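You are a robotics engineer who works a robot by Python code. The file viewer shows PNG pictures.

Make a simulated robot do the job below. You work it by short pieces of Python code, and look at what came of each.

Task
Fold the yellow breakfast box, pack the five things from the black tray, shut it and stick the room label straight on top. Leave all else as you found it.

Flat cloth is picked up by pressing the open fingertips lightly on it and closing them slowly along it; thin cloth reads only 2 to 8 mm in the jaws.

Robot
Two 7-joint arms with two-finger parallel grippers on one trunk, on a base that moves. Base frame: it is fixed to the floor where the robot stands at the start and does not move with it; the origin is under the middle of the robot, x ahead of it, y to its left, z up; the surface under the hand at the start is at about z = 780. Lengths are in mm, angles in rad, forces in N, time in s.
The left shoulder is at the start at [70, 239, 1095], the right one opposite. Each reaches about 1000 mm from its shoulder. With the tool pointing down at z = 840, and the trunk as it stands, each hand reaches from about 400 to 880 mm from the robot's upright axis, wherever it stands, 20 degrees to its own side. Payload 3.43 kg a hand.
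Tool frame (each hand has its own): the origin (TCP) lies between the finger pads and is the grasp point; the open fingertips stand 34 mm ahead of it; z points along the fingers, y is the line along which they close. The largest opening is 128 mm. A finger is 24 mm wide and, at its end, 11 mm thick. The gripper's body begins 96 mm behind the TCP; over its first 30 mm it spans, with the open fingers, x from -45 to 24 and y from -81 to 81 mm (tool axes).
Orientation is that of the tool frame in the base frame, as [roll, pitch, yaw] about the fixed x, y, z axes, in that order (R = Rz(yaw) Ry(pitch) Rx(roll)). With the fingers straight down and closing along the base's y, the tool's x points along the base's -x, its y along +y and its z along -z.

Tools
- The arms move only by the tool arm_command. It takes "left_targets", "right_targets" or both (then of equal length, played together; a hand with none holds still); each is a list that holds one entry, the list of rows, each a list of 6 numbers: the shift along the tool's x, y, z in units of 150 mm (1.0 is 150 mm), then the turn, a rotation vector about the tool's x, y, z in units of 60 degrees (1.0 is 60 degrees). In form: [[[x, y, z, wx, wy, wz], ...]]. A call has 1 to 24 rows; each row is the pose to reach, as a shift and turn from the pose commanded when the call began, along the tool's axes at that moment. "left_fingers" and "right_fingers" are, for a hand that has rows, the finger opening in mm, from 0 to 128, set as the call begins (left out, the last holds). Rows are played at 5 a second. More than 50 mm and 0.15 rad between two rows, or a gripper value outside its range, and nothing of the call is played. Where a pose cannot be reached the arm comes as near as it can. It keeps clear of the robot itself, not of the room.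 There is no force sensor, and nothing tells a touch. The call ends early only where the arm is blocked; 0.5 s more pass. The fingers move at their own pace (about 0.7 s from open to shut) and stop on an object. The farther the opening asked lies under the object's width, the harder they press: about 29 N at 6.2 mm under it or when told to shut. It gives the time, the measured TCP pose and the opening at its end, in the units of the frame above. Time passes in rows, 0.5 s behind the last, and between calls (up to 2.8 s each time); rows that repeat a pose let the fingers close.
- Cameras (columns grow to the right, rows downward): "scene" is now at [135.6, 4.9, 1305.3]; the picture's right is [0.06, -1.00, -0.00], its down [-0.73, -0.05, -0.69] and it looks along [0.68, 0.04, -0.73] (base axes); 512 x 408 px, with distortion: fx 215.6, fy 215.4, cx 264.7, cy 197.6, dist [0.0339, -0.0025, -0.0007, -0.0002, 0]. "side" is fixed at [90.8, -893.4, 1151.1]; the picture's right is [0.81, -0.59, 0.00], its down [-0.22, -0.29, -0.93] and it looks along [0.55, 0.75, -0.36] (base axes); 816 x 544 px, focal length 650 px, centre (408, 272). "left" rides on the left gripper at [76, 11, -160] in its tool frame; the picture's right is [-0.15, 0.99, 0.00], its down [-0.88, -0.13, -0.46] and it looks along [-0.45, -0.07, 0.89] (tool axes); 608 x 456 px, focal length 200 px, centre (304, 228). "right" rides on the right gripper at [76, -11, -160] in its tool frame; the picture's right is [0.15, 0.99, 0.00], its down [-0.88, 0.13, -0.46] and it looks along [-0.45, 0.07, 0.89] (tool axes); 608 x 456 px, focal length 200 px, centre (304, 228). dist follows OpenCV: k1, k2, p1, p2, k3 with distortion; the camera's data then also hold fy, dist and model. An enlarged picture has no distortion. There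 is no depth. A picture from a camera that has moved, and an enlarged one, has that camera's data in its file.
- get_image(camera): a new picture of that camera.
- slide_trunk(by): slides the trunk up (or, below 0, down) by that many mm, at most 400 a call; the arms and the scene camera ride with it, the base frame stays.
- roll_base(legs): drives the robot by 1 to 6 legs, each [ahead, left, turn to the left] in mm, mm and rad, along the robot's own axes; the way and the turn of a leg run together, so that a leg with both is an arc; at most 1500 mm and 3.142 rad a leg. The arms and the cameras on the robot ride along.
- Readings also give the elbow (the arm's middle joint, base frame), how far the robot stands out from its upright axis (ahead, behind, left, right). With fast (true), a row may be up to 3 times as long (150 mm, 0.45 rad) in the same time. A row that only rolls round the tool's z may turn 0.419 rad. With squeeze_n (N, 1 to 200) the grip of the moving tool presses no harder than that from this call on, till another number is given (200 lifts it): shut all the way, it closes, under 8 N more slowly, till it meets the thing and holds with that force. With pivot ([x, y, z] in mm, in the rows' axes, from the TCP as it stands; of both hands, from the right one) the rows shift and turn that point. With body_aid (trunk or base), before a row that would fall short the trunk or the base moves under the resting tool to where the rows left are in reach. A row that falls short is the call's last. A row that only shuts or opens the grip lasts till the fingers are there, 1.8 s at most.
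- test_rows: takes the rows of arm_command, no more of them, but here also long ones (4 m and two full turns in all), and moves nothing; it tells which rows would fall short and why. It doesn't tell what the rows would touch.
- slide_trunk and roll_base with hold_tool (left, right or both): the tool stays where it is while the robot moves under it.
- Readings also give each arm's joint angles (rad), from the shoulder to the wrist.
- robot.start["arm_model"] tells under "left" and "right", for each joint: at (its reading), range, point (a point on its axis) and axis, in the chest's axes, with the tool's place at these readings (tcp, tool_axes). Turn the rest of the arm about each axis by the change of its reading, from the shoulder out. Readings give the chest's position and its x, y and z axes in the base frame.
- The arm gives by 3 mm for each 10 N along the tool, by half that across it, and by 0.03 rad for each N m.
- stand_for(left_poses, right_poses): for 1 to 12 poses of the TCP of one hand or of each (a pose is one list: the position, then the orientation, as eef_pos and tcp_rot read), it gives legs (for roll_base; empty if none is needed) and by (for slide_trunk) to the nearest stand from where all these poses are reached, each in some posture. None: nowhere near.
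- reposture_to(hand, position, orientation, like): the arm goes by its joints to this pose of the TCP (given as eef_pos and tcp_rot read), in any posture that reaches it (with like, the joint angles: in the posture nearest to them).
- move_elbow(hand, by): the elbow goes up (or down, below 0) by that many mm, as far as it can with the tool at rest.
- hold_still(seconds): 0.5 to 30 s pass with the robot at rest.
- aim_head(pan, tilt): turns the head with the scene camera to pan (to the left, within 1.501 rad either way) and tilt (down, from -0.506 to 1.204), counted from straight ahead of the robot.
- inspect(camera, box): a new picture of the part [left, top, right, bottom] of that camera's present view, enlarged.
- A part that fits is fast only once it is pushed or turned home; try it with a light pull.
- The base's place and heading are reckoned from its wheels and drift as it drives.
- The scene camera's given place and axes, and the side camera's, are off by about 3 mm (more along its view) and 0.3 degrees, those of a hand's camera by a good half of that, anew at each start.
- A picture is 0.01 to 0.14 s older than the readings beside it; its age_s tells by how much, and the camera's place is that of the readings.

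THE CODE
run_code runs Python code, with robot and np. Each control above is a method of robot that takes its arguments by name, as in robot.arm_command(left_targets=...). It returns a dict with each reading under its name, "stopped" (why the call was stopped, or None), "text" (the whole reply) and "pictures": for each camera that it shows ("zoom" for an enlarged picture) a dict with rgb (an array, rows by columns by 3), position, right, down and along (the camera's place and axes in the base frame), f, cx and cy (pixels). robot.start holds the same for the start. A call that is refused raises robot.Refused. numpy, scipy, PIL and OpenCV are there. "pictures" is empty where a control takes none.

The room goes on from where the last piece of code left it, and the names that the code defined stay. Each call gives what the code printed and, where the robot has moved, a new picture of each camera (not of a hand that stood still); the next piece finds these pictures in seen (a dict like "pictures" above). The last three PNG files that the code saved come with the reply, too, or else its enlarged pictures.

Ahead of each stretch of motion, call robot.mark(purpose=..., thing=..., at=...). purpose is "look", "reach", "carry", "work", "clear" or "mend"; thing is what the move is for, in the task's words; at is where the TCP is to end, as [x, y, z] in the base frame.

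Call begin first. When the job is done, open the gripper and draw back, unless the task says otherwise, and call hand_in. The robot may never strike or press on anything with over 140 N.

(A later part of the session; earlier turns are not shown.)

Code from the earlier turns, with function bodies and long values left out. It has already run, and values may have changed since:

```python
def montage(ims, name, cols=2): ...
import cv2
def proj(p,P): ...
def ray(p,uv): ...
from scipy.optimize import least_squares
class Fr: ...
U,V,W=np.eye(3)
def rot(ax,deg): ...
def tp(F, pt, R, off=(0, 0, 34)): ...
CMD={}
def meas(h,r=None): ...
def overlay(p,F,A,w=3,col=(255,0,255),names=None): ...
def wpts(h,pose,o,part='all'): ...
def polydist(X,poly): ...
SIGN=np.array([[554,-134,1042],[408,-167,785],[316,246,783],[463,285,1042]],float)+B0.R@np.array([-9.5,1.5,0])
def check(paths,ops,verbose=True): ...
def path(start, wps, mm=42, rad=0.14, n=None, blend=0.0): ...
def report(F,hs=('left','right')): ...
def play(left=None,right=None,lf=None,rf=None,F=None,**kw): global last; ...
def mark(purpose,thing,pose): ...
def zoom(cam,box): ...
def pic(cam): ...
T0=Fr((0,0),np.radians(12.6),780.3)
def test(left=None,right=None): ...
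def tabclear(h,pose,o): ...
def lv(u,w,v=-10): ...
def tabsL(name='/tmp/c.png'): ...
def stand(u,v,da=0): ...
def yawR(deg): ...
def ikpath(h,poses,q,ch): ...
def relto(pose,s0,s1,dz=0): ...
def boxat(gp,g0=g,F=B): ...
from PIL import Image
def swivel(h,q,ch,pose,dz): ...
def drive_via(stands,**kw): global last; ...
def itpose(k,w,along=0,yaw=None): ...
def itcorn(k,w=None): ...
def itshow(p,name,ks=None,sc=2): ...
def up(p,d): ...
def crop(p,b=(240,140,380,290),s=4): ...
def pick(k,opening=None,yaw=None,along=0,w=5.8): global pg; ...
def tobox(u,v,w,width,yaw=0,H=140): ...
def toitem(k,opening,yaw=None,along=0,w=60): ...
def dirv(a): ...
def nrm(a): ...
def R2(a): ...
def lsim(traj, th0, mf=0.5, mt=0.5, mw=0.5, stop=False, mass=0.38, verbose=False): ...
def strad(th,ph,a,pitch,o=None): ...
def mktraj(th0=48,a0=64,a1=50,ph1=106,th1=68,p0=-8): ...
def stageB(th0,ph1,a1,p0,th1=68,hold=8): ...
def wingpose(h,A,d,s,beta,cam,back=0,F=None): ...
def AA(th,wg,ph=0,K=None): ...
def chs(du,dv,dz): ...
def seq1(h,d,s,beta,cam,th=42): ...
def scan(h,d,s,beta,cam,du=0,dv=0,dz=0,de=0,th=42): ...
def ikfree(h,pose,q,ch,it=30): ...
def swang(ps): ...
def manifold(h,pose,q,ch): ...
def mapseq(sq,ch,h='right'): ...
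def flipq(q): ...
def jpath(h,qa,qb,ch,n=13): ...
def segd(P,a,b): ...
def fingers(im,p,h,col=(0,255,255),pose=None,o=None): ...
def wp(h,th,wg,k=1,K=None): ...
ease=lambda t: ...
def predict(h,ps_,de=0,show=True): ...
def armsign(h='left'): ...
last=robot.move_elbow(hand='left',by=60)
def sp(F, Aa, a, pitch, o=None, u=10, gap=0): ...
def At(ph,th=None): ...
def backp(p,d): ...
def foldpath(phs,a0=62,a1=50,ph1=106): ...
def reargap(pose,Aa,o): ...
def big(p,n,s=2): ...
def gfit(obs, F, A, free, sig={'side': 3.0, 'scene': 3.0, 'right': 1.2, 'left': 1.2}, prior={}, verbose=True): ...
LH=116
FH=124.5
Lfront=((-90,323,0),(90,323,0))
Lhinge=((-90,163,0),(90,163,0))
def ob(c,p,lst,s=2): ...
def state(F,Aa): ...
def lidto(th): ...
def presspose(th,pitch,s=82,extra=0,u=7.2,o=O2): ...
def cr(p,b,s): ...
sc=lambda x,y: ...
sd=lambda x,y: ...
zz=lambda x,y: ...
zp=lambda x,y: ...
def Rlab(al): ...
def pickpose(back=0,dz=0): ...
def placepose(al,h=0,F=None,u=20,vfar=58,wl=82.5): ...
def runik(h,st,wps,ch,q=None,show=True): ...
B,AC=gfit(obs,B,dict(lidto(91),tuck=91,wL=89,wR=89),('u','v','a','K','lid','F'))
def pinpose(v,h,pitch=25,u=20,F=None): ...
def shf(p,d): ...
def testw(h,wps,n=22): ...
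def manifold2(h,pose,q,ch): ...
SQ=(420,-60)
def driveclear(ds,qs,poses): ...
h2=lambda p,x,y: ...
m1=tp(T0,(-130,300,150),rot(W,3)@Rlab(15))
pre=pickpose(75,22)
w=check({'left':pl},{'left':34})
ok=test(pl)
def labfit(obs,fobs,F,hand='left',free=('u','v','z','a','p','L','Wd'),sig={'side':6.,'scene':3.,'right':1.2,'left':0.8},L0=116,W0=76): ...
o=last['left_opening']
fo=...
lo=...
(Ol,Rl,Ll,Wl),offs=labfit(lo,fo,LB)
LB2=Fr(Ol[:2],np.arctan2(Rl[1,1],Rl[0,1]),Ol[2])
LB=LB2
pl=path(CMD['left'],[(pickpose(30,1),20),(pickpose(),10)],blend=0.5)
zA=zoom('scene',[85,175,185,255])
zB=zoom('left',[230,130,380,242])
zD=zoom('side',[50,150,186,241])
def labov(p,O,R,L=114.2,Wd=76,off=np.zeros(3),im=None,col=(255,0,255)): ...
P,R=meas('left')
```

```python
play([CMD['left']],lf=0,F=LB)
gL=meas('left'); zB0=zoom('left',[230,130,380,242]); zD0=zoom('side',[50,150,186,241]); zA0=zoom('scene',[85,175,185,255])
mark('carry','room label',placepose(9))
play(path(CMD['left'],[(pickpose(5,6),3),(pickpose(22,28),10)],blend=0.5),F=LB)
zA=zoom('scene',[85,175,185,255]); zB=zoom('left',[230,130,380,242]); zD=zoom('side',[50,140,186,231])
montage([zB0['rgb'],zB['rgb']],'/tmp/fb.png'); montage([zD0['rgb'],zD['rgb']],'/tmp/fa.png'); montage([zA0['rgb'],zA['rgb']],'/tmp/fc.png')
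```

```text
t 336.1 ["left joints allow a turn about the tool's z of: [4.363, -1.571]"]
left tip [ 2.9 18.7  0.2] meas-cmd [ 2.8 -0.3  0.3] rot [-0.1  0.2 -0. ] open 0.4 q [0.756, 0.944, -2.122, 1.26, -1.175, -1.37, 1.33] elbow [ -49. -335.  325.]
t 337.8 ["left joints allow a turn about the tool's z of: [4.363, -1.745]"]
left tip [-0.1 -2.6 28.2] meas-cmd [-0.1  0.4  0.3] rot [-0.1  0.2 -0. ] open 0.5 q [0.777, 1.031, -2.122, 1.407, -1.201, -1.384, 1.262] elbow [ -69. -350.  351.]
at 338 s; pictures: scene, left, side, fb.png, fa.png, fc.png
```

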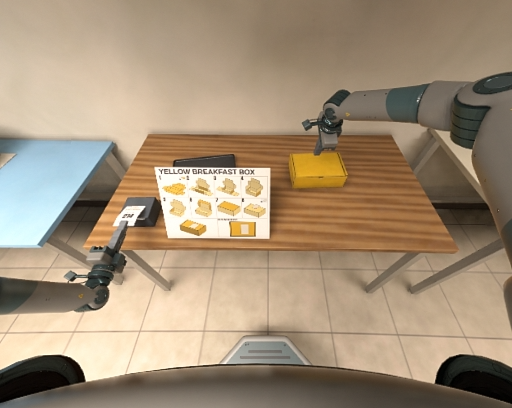

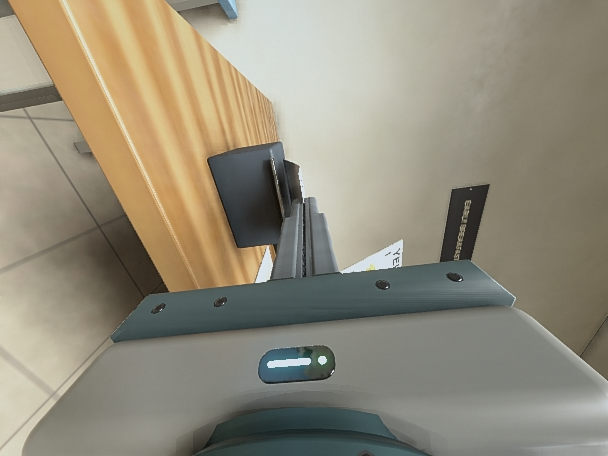

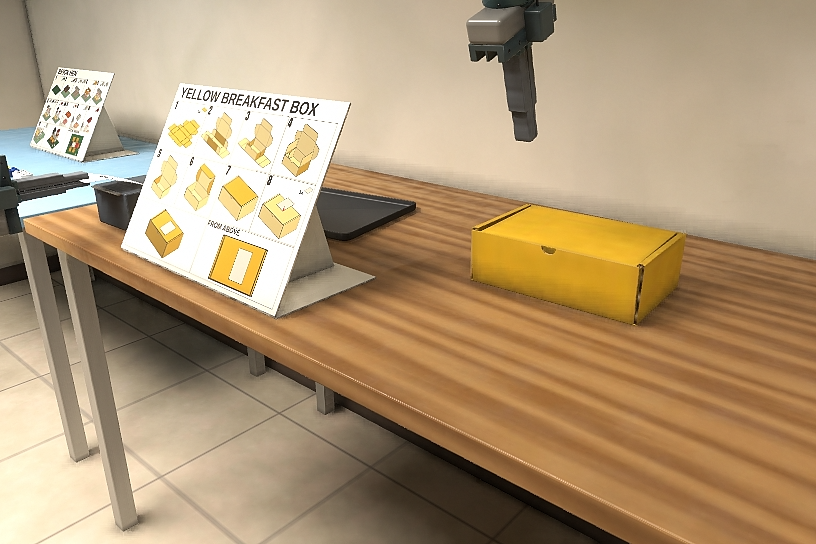

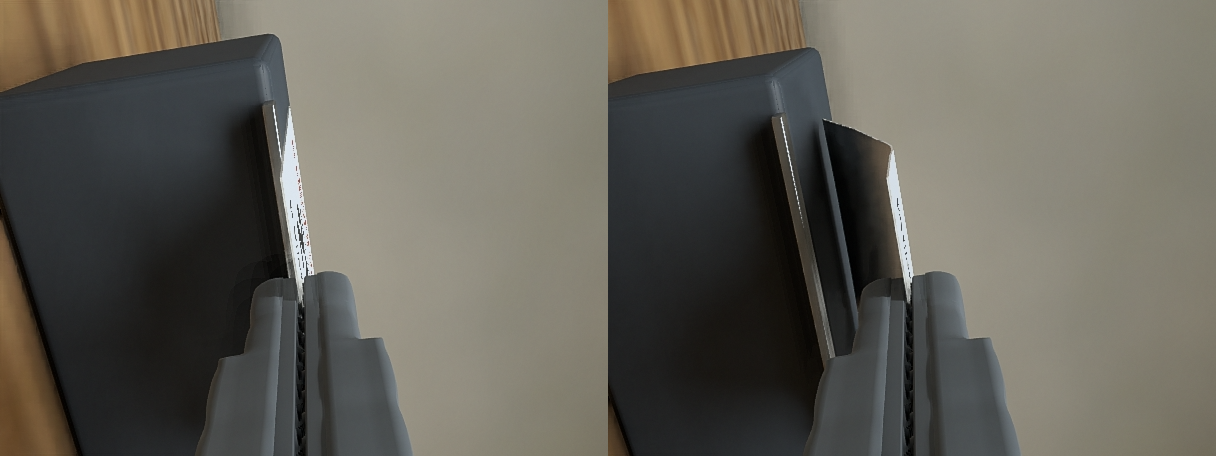

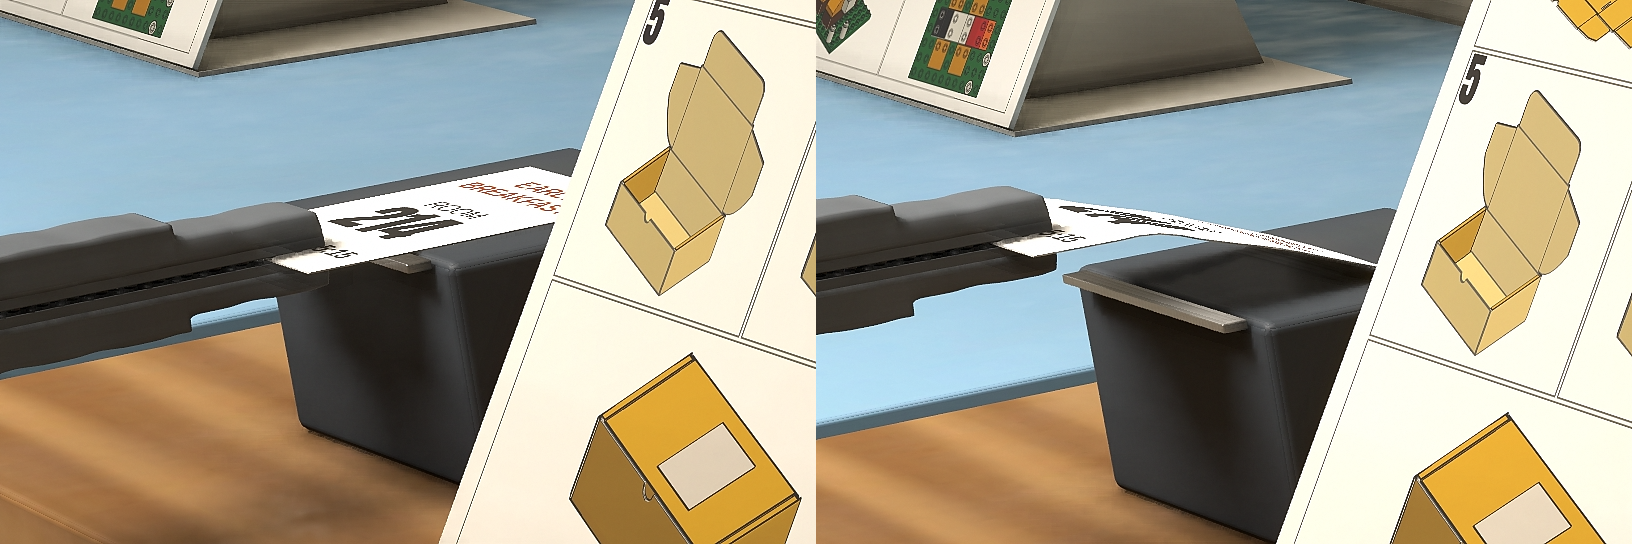

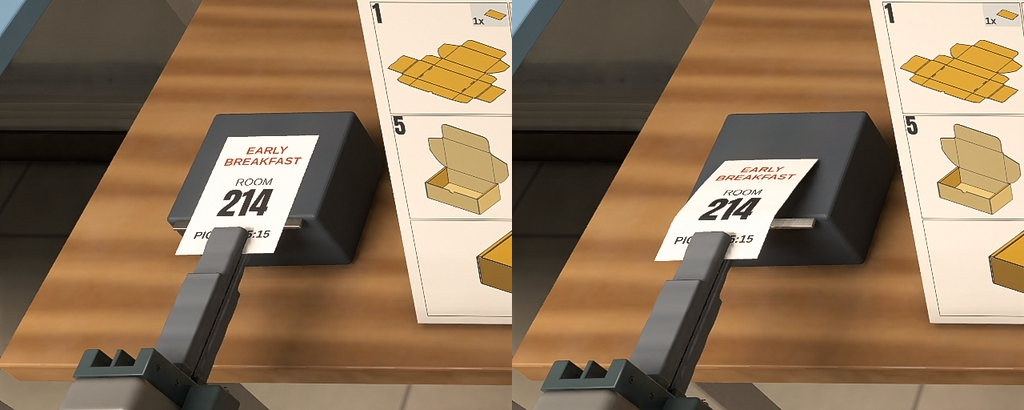

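```python
c0=tp(LB,(0,-25,60),Rlab(0)); c1=tp(LB,(25,-85,105),Rlab(2)); c2=tp(T0,(0,290,200),Rlab(6)); c3=tp(T0,(300,325,205),rot(W,2)@Rlab(6))
pl=path(CMD['left'],[(c0,20),(c1,28),c2,c3],mm=38,blend=1.2)
w=check({'left':pl},{}); ok=test(pl); print(len(pl),min(round(polydist(np.array([p[0]+p[1]@[x,-30,128] for x in (-38,38)]),SIGN).min()) for p in pl))
if ok:
    play(pl,F=T0)
    zA=zoom('scene',[195,175,310,267]); zB=zoom('left',[230,130,380,242]); pD=pic('side')
    montage([zA['rgb'],zB['rgb']],'/tmp/fb.png')
```

```text
check 20 rows {'hh': 248.9, 'arm': 319.8, 'sign': 112.0, 'ik': 0.0} {'left': array([ 0.68,  0.09, -1.85,  1.82, -0.82, -1.92,  0.08]), 'right': array([ 1.59,  0.41, -2.05,  1.12, -1.59,  0.88, -0.83])}
every row is in reach
20 39
t 343.2 ["left joints allow a turn about the tool's z of: [3.142, -3.316]"]
left tip [297.6 326.2 204.6] meas-cmd [-2.6  1.2 -0.5] rot [ 0.1  0.  -0.3] open 0.5 q [0.45, 0.133, -1.592, 1.836, -1.031, -1.693, -0.099] elbow [-34.  67. 226.]
at 343 s; pictures: scene, left, side, fb.png
```

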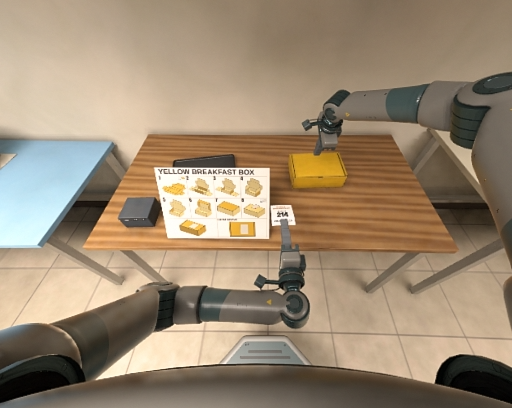

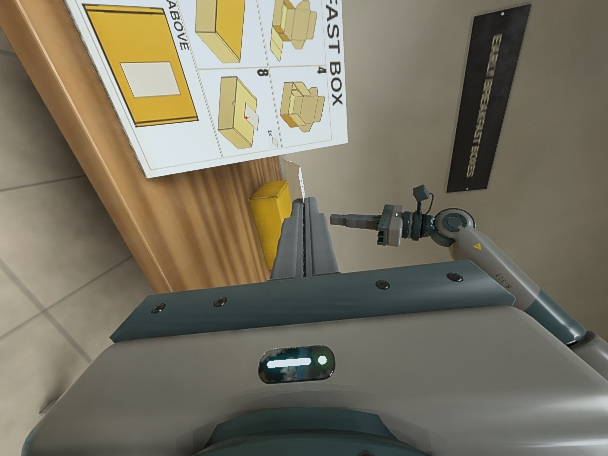

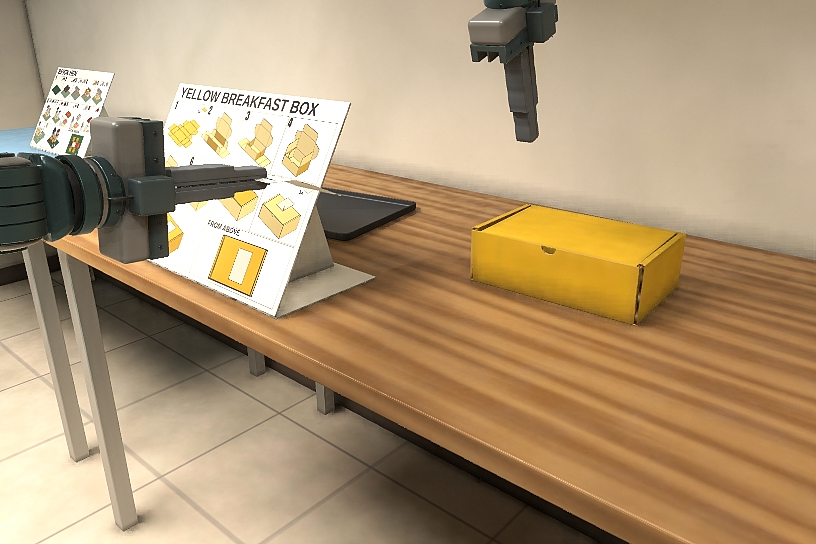

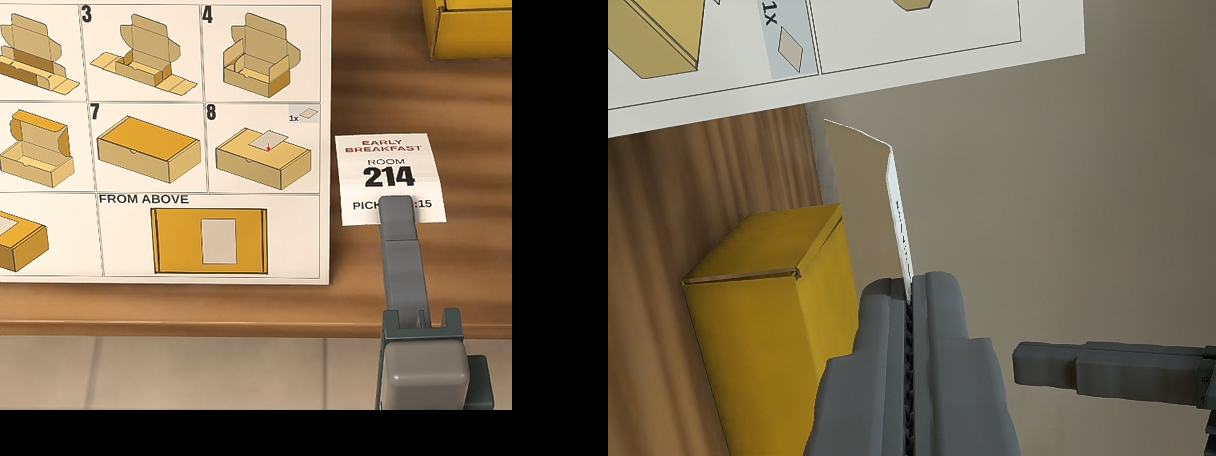

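```python
mark('carry','room label',placepose(9))
drive_via([stand(330,-160),stand(*SQ)]); report(T0); print(T0.inv(np.r_[last['robot x, y, heading'][:2],0]))
zS=zoom('side',[455,170,695,330]); zC=zoom('scene',[235,160,335,240]); zR=zoom('right',[230,20,430,170])
big(zS,'fa'); big(zC,'fb'); big(zR,'fc')
```

```text
[[  30.22 -100.7     0.01]
 [ 100.    -90.      0.  ]]
None [33.0, -417.9, 0.221] [853.0, 299.0, 322.0, 476.0]
left tip [479.6 454.9 203.9] meas-cmd [0. 0. 0.] rot [0. 0. 0.] open 0.4 q [0.45, 0.133, -1.592, 1.836, -1.031, -1.691, -0.098] elbow [149. 192. 229.]
right tip [631.7 773.3 221.3] meas-cmd [0. 0. 0.] rot [0. 0. 0.] open 0.1 q [1.595, 0.419, -2.054, 1.138, -1.6, 0.878, -0.812] elbow [801. 409. 609.]
[ 415.03  -58.96 -780.3 ]
at 346 s; pictures: scene, right, left, side, fa.png, fb.png, fc.png
```

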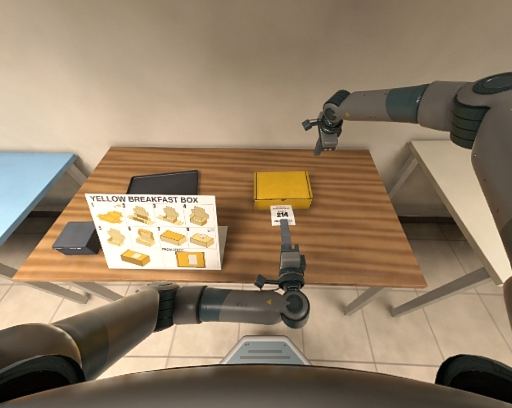

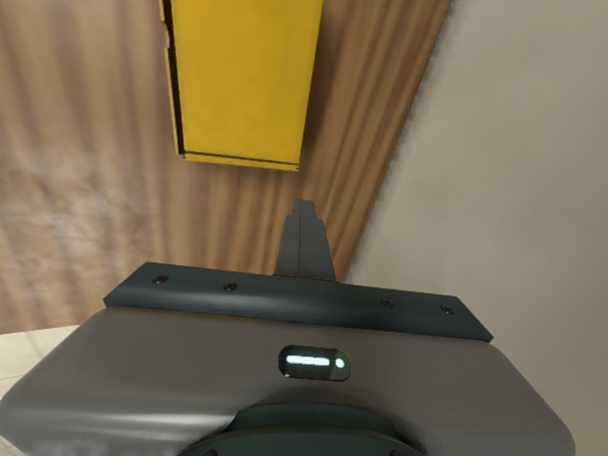

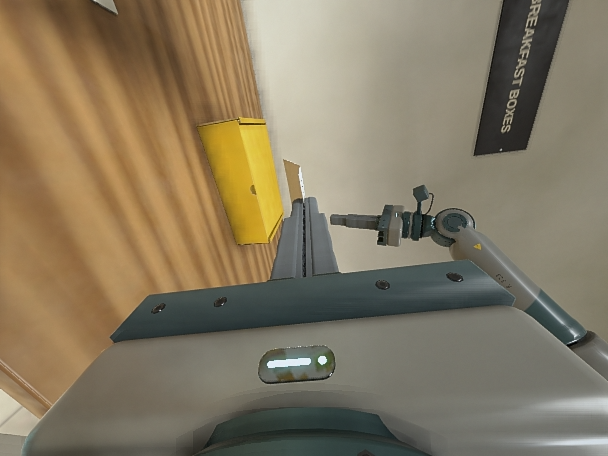

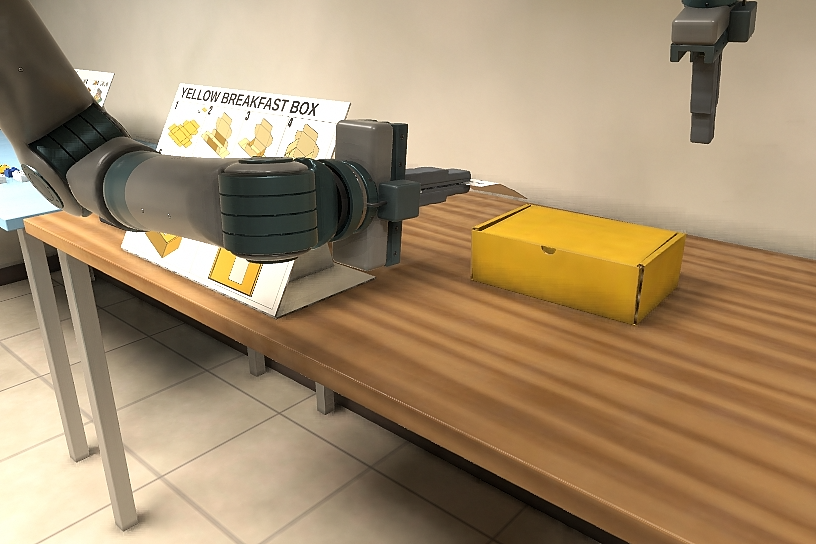

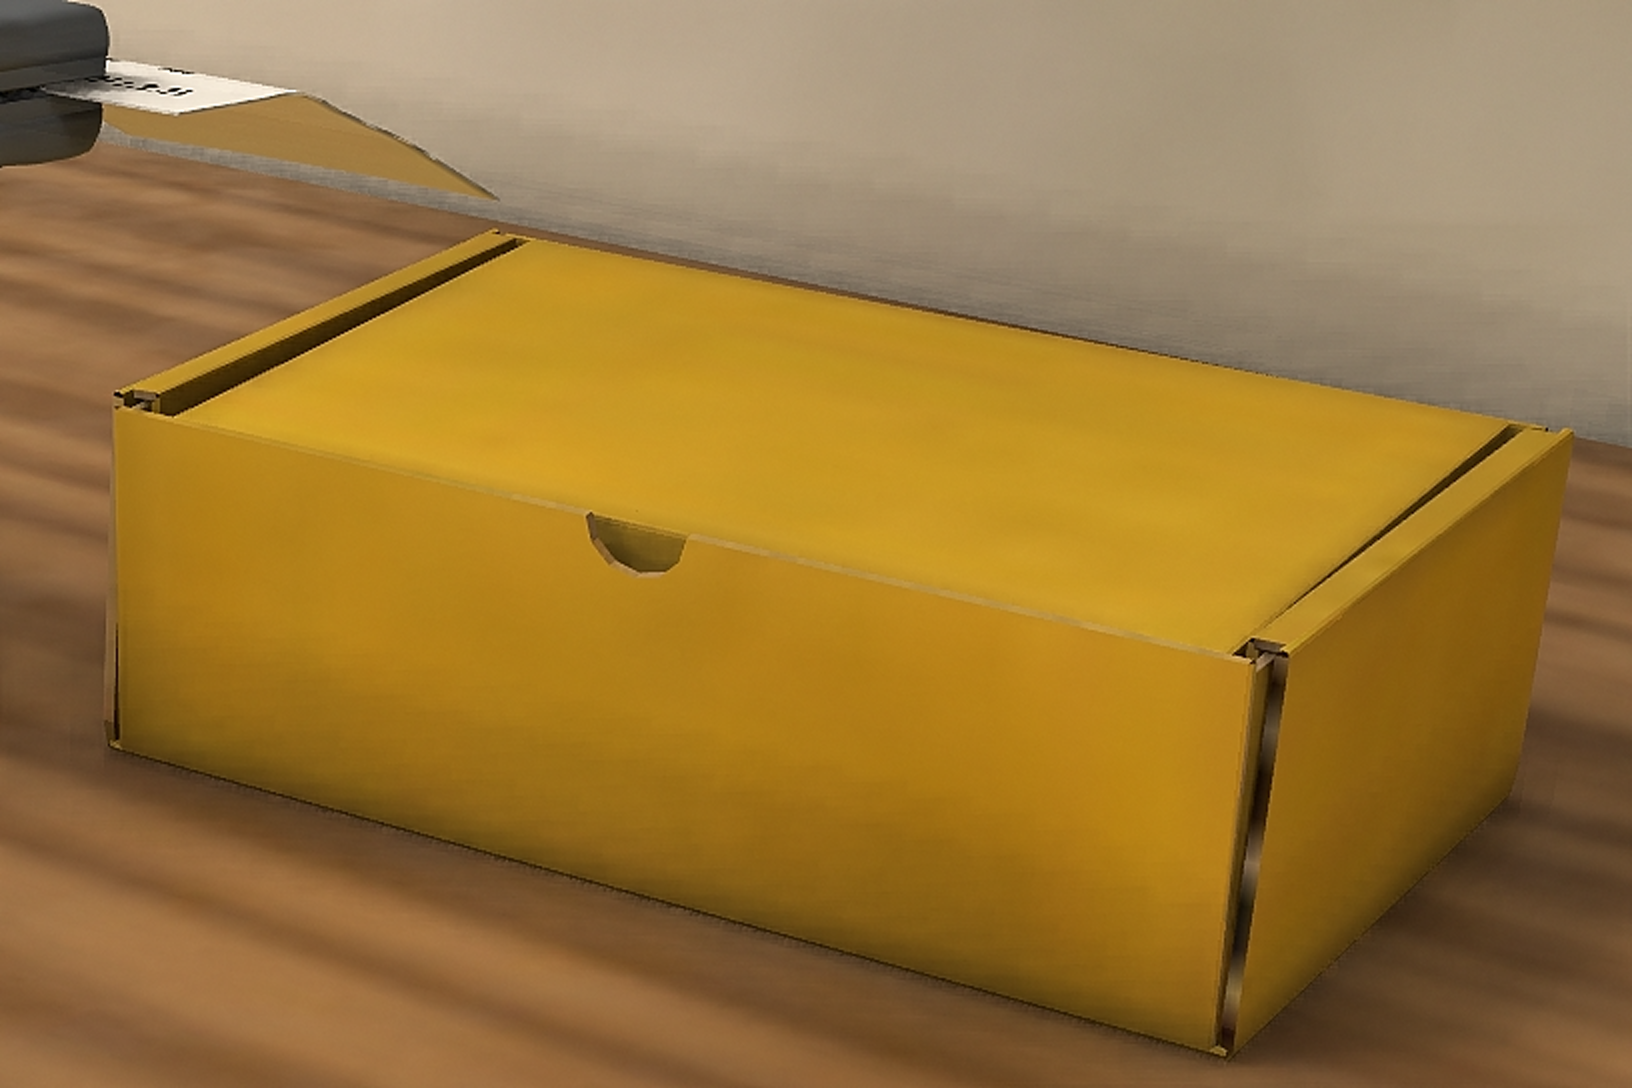

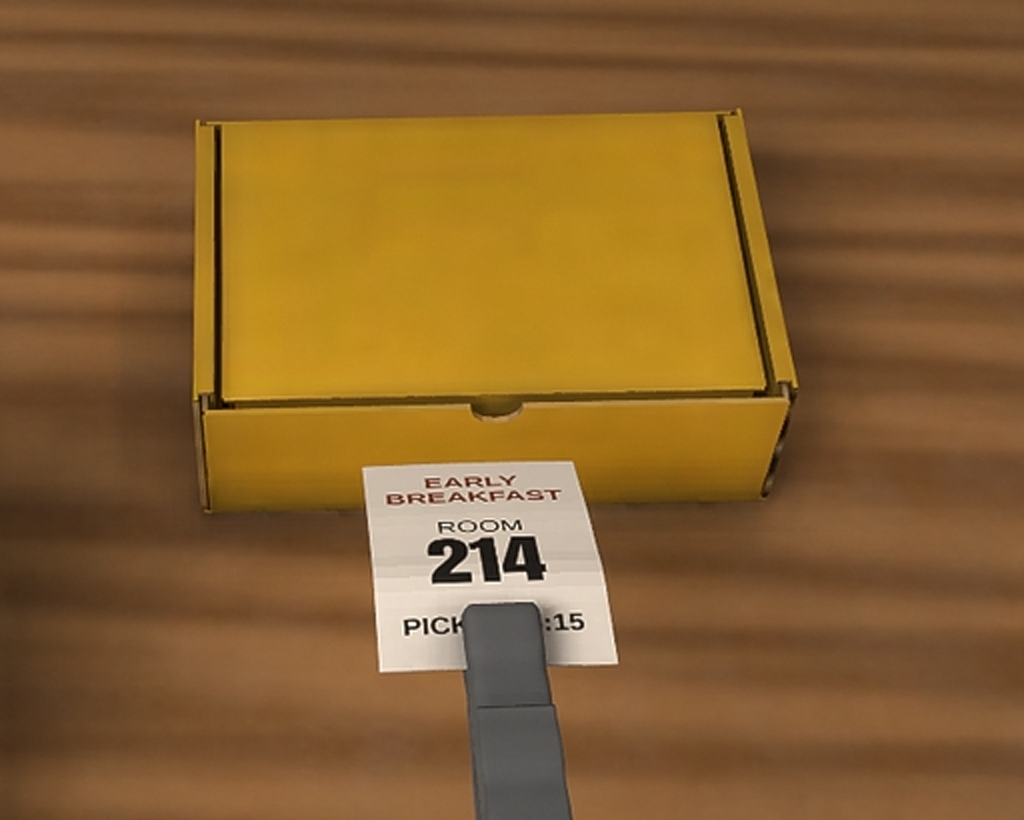

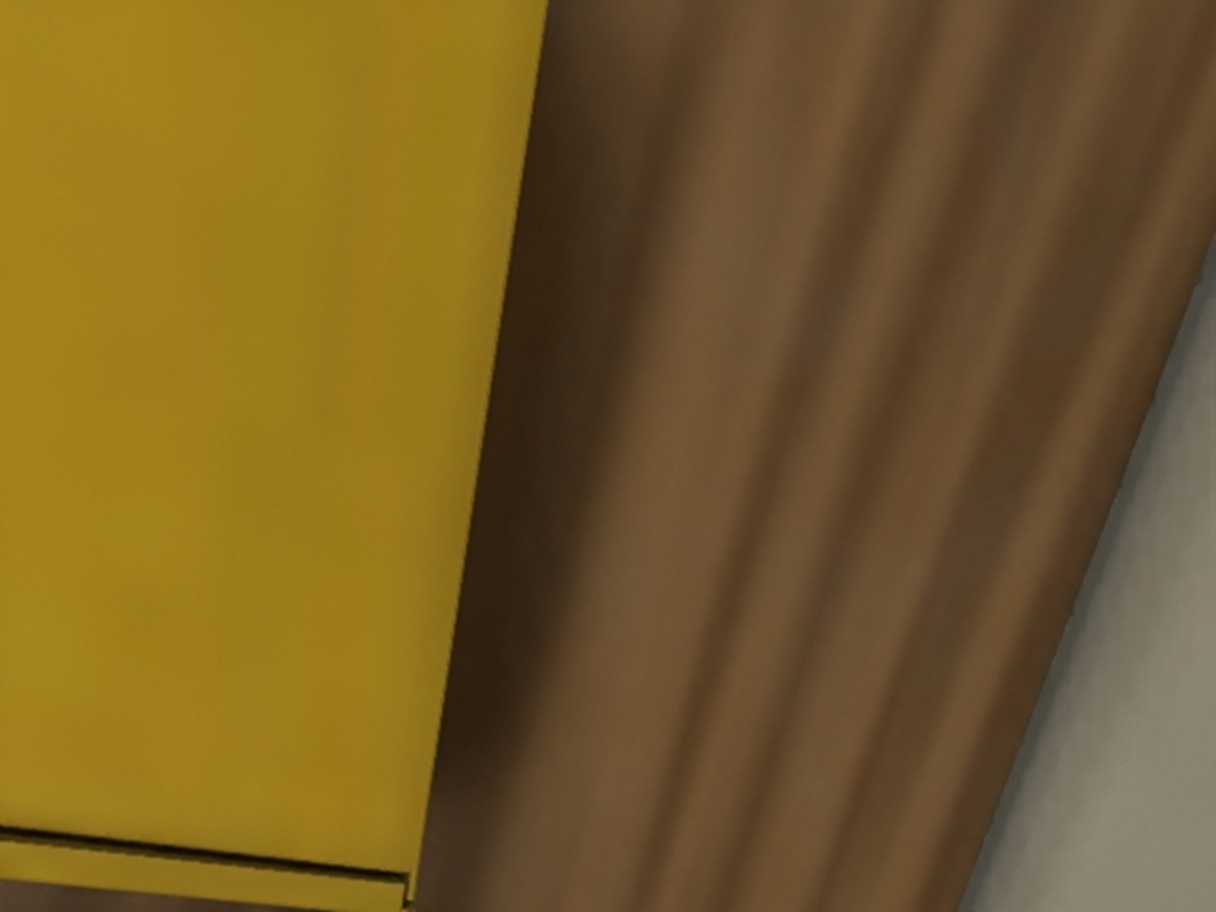

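```python
zR=zoom('right',[130,0,370,180]); zB=zoom('left',[170,105,370,255]); big(zR,'fc'); big(zB,'fb')
zS2=zoom('side',[420,155,556,246]); big(zS2,'fa')
```

```text
at 346 s; pictures: fc.png, fb.png, fa.png
```

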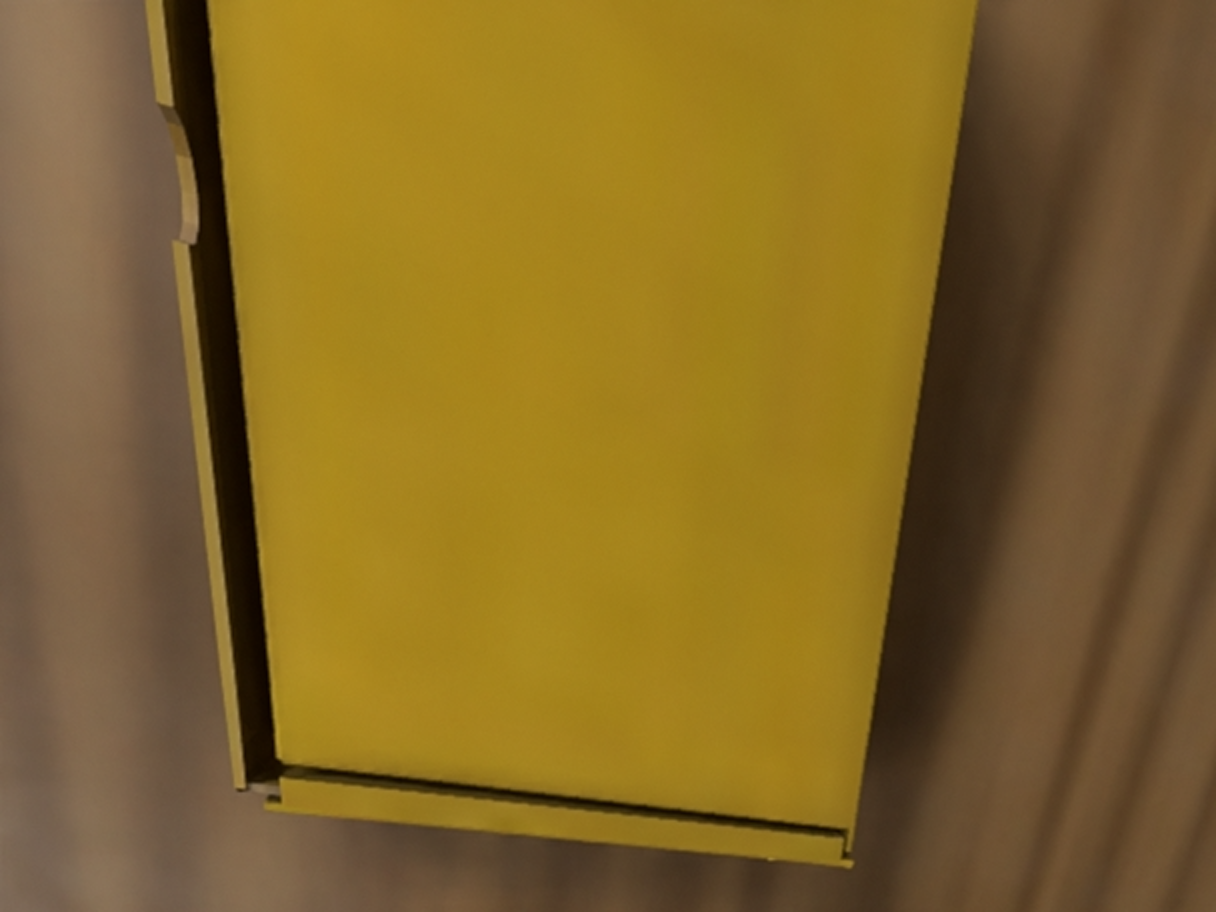

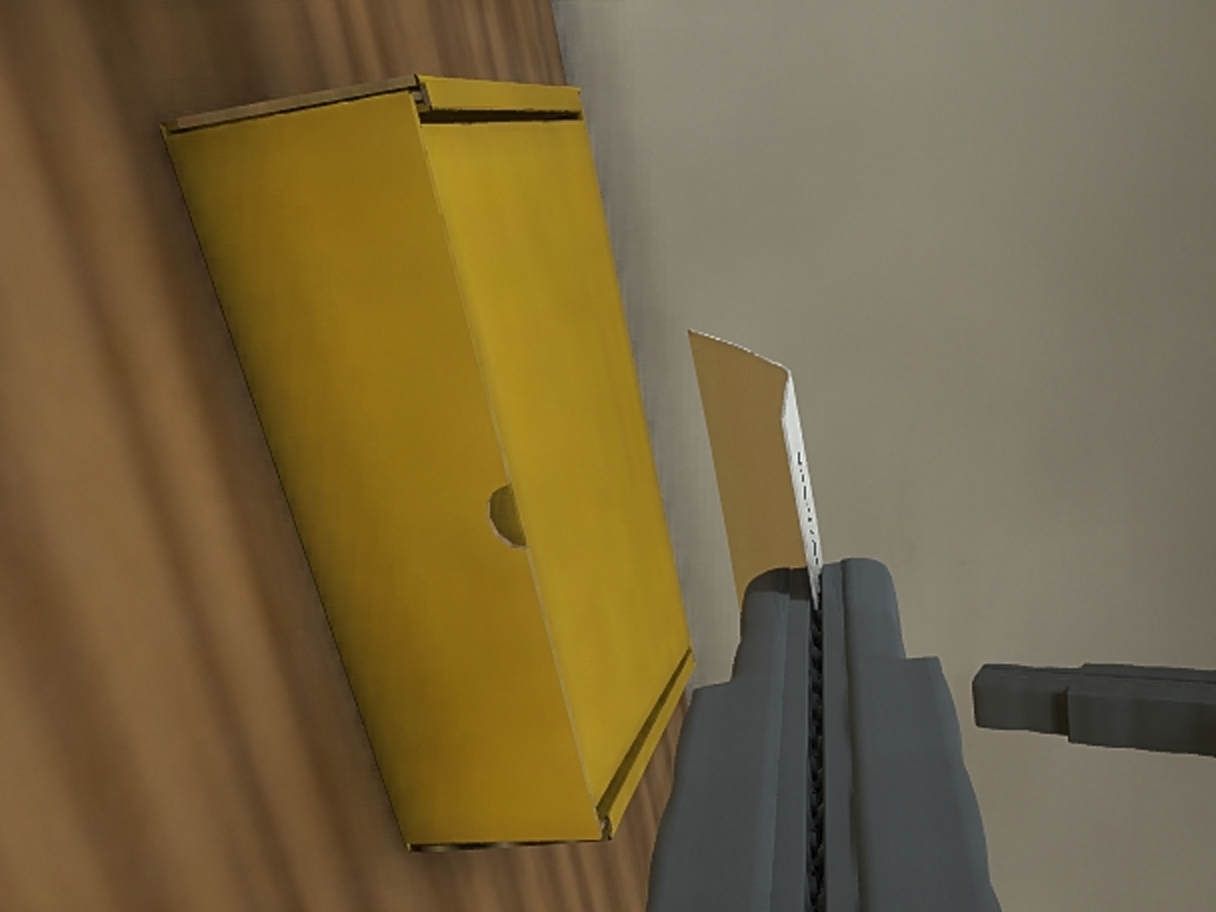

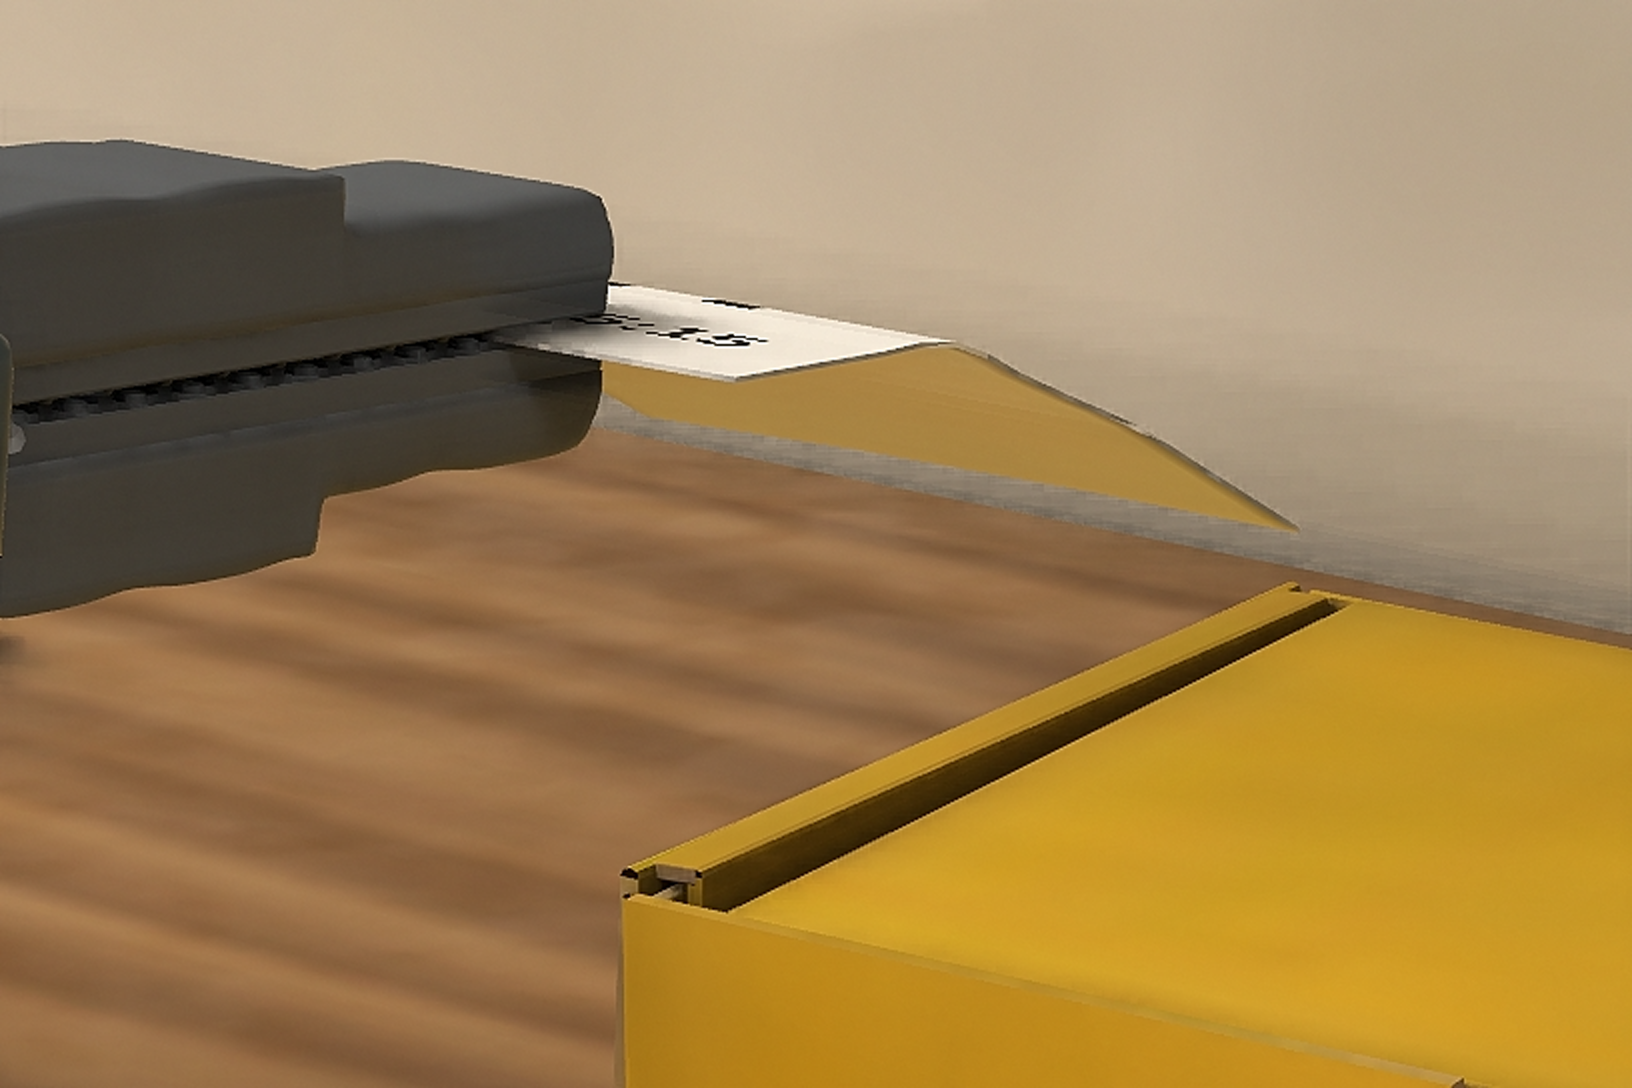

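```python
import inspect as _i
nm=['F','lid','oL','oR','K']
o1=ob('scene',zC,[('lid',(-LH,163,0),(222,126)),('lid',(LH,163,0),(717,114)),('lid',(-LH,323,0),(224,401)),('lid',(LH,323,0),(767,390)),
 ('F',(-FH,-162,0),(204,410)),('F',(FH,-162,0),(787,399)),('F',(-FH,-82,0),(210,510)),('F',(FH,-82,0),(763,498))])
o2=ob('right',zR,[('lid',(LH,323,0),(281,764)),('lid',(LH,163,0),(849,828)),('lid',Lfront,(209,0)),('lid',Lhinge,(977,0)),('F',(FH,-162,0),(236,790))])
o3=ob('left',zB,[('F',(-FH,-162,0),(411,92)),('F',(FH,-162,0),(600,840)),('F',(-FH,-82,0),(167,135)),('F',(FH,-82,0),(408,844)),('lid',(-LH,163,0),(583,121)),('lid',(LH,163,0),(690,648))])
for obs in (o1,o2,o3,o1+o2+o3):
    F2,A2=gfit(obs,B,AC,['u','v','a'])
F3,A3=gfit(o1+o2+o3,B,AC,['u','v','a','z','F','K','lid'])
print(T0.inv(F2.O),T0.inv(F3.O))
for n,p in (('a',zC),('b',zR),('c',zB)):
    im=overlay(p,F3,A3,0,names=nm); Image.fromarray(cv2.resize(im,None,fx=2,fy=2,interpolation=cv2.INTER_CUBIC)).save(f'/tmp/{n}.png')
```

```text
{'u': 6.2, 'v': 1.2, 'a': -0.4} rms 0.81 max 1.9 {'scene': [-0.1, -0.0, 3.0]}
{'u': 6.9, 'v': -0.9, 'a': -0.7} rms 0.53 max 0.9 {'right': [-0.0, 0.0, 0.4]}
{'u': 6.5, 'v': 1.0, 'a': -1.0} rms 0.57 max 1.2 {'left': [-0.0, -0.0, 2.1]}
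{'u': 6.5, 'v': -0.1, 'a': -0.6} rms 0.74 max 1.8 {'left': [0.2, -0.6, 1.9], 'right': [-0.3, 0.8, 0.3], 'scene': [0.2, -1.3, 2.9]}
{'u': 6.6, 'v': 0.1, 'a': -0.6, 'z': -1.8, 'F': 86.0, 'K': 92.5, 'lid': 89.6} rms 0.71 max 1.8 {'left': [0.3, -0.4, 0.3], 'right': [-0.3, 0.6, -0.6], 'scene': [0.3, -1.1, 1.4]}
[493.26 728.9    0.  ] [493.36 729.17  -1.75]
at 346 s; pictures: a.png, b.png, c.png
```

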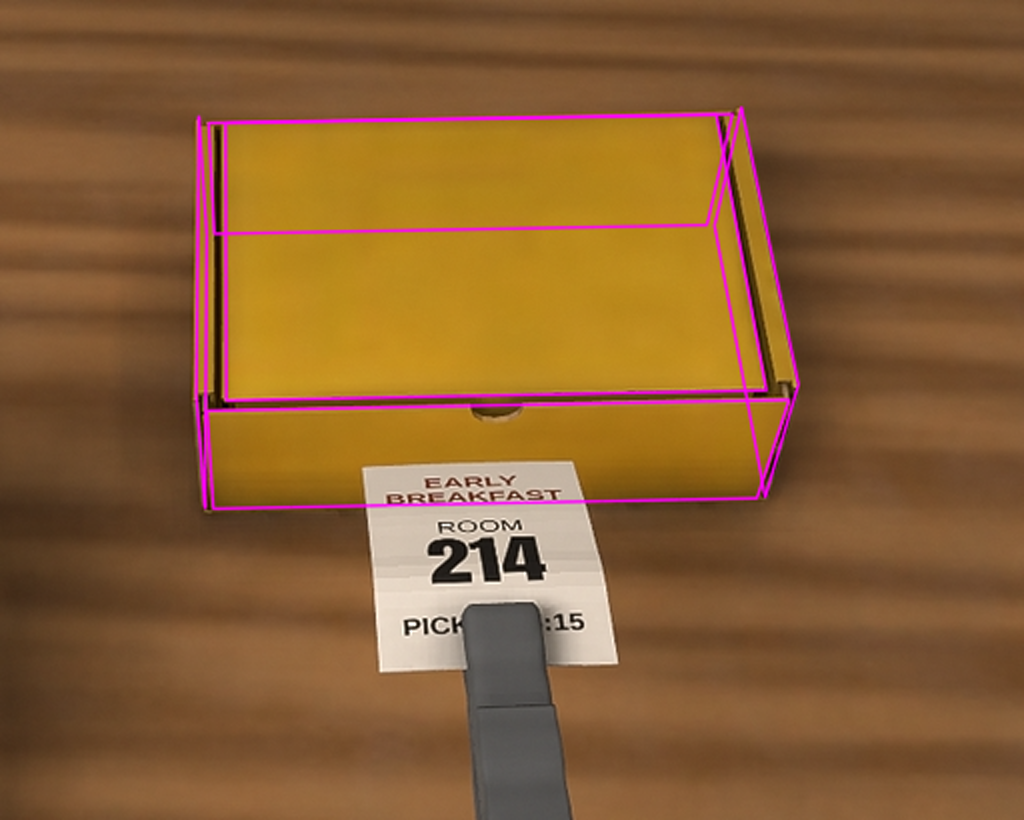

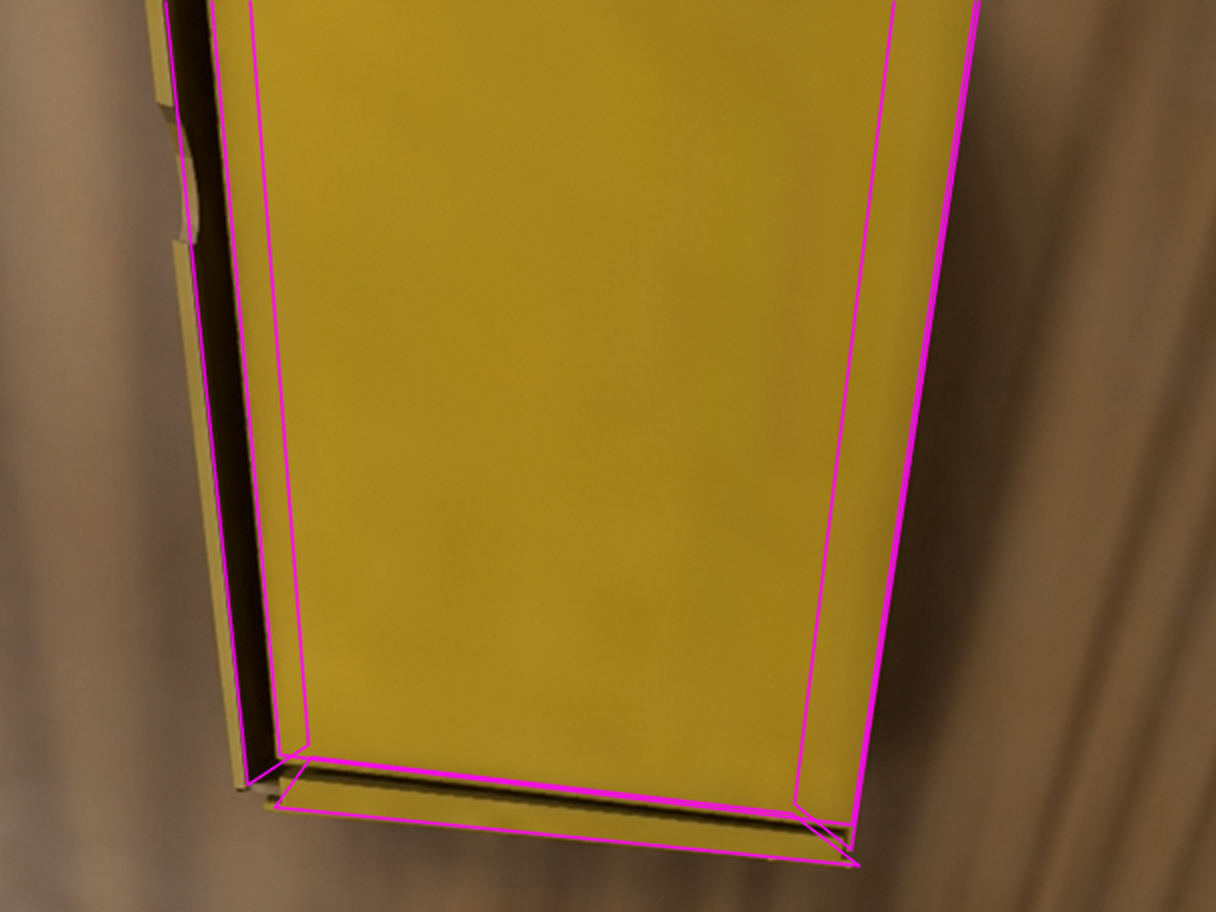

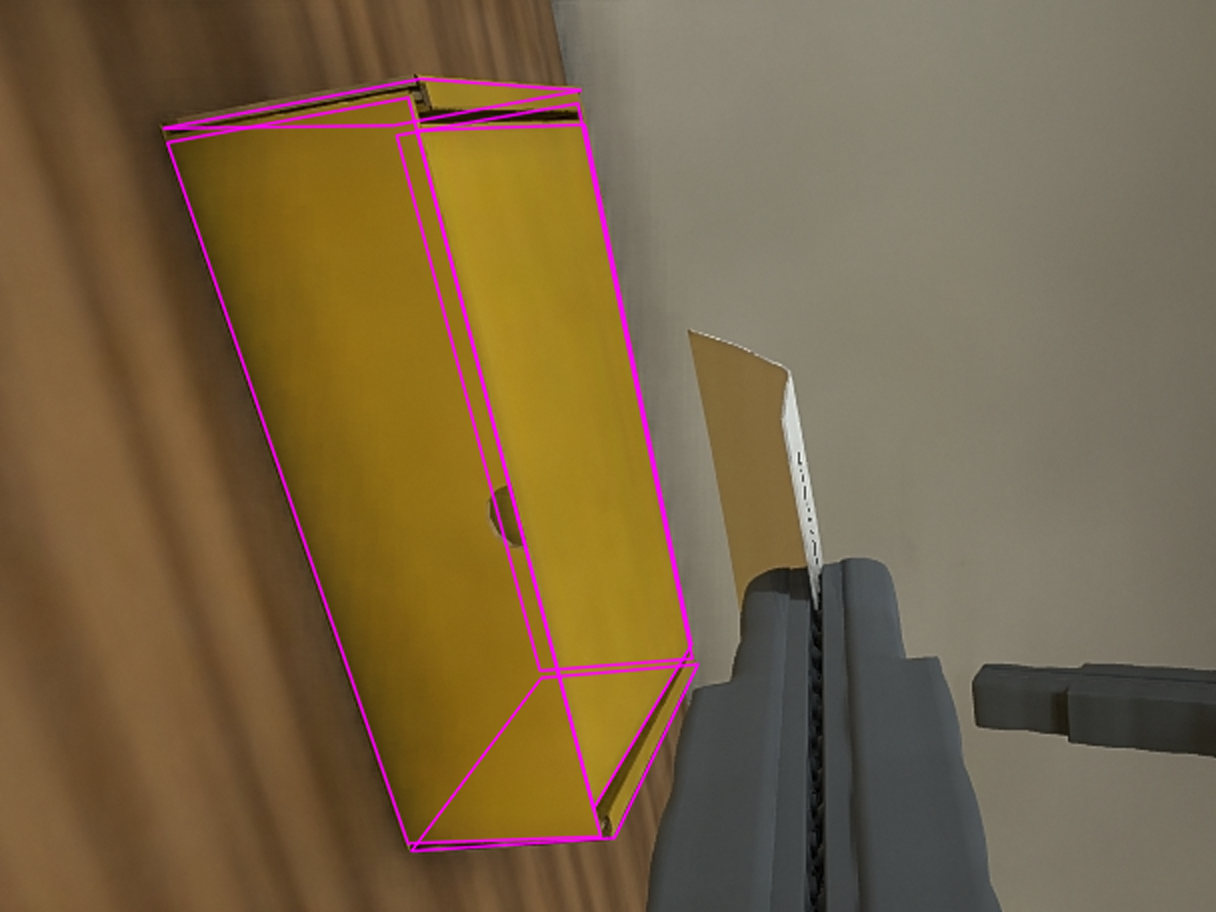

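```python
B=F2; print(T0.inv(B.O), np.degrees(np.arctan2(*(T0.R.T@B.R[:,0])[[1,0]])))
pS=pic('side'); pC=pic('scene')
big(pS,'a',1.5); big(pC,'b',2)
print(proj(pC,T0.p(np.array([[-187,362,0],[242,362,0],[242,512,262],[-187,512,262]]))))
print(proj(pS,T0.p(np.array([[-187,362,0],[242,362,0],[242,512,262],[-187,512,262]]))))
import os; print(sorted(os.listdir('/tmp')))
```

```text
[493.26 728.9    0.  ] 1.5097504261004648
[[104.03 270.81]
 [219.21 270.09]
 [212.23 196.28]
 [ 78.17 195.89]]
[[117.06 247.4 ]
 [271.73 317.59]
 [346.85 104.48]
 [176.06  84.28]]
['S_left.png', 'S_right.png', 'S_scene.png', 'S_side.png', 'a.png', 'b.png', 'c.png', 'cmp.png', 'fa.png', 'fb.png', 'fc.png', 'fitb.png', 'it.png', 'left.png', 'now_left.png', 'now_scene.png', 'now_side.png', 'pin.png', 'right.png', 'scene.png', 'zd.png', 'zdisp.png', 'zf.png', 'zf2.png', 'zl.png', 'zs.png']
at 346 s; pictures: a.png, b.png
```

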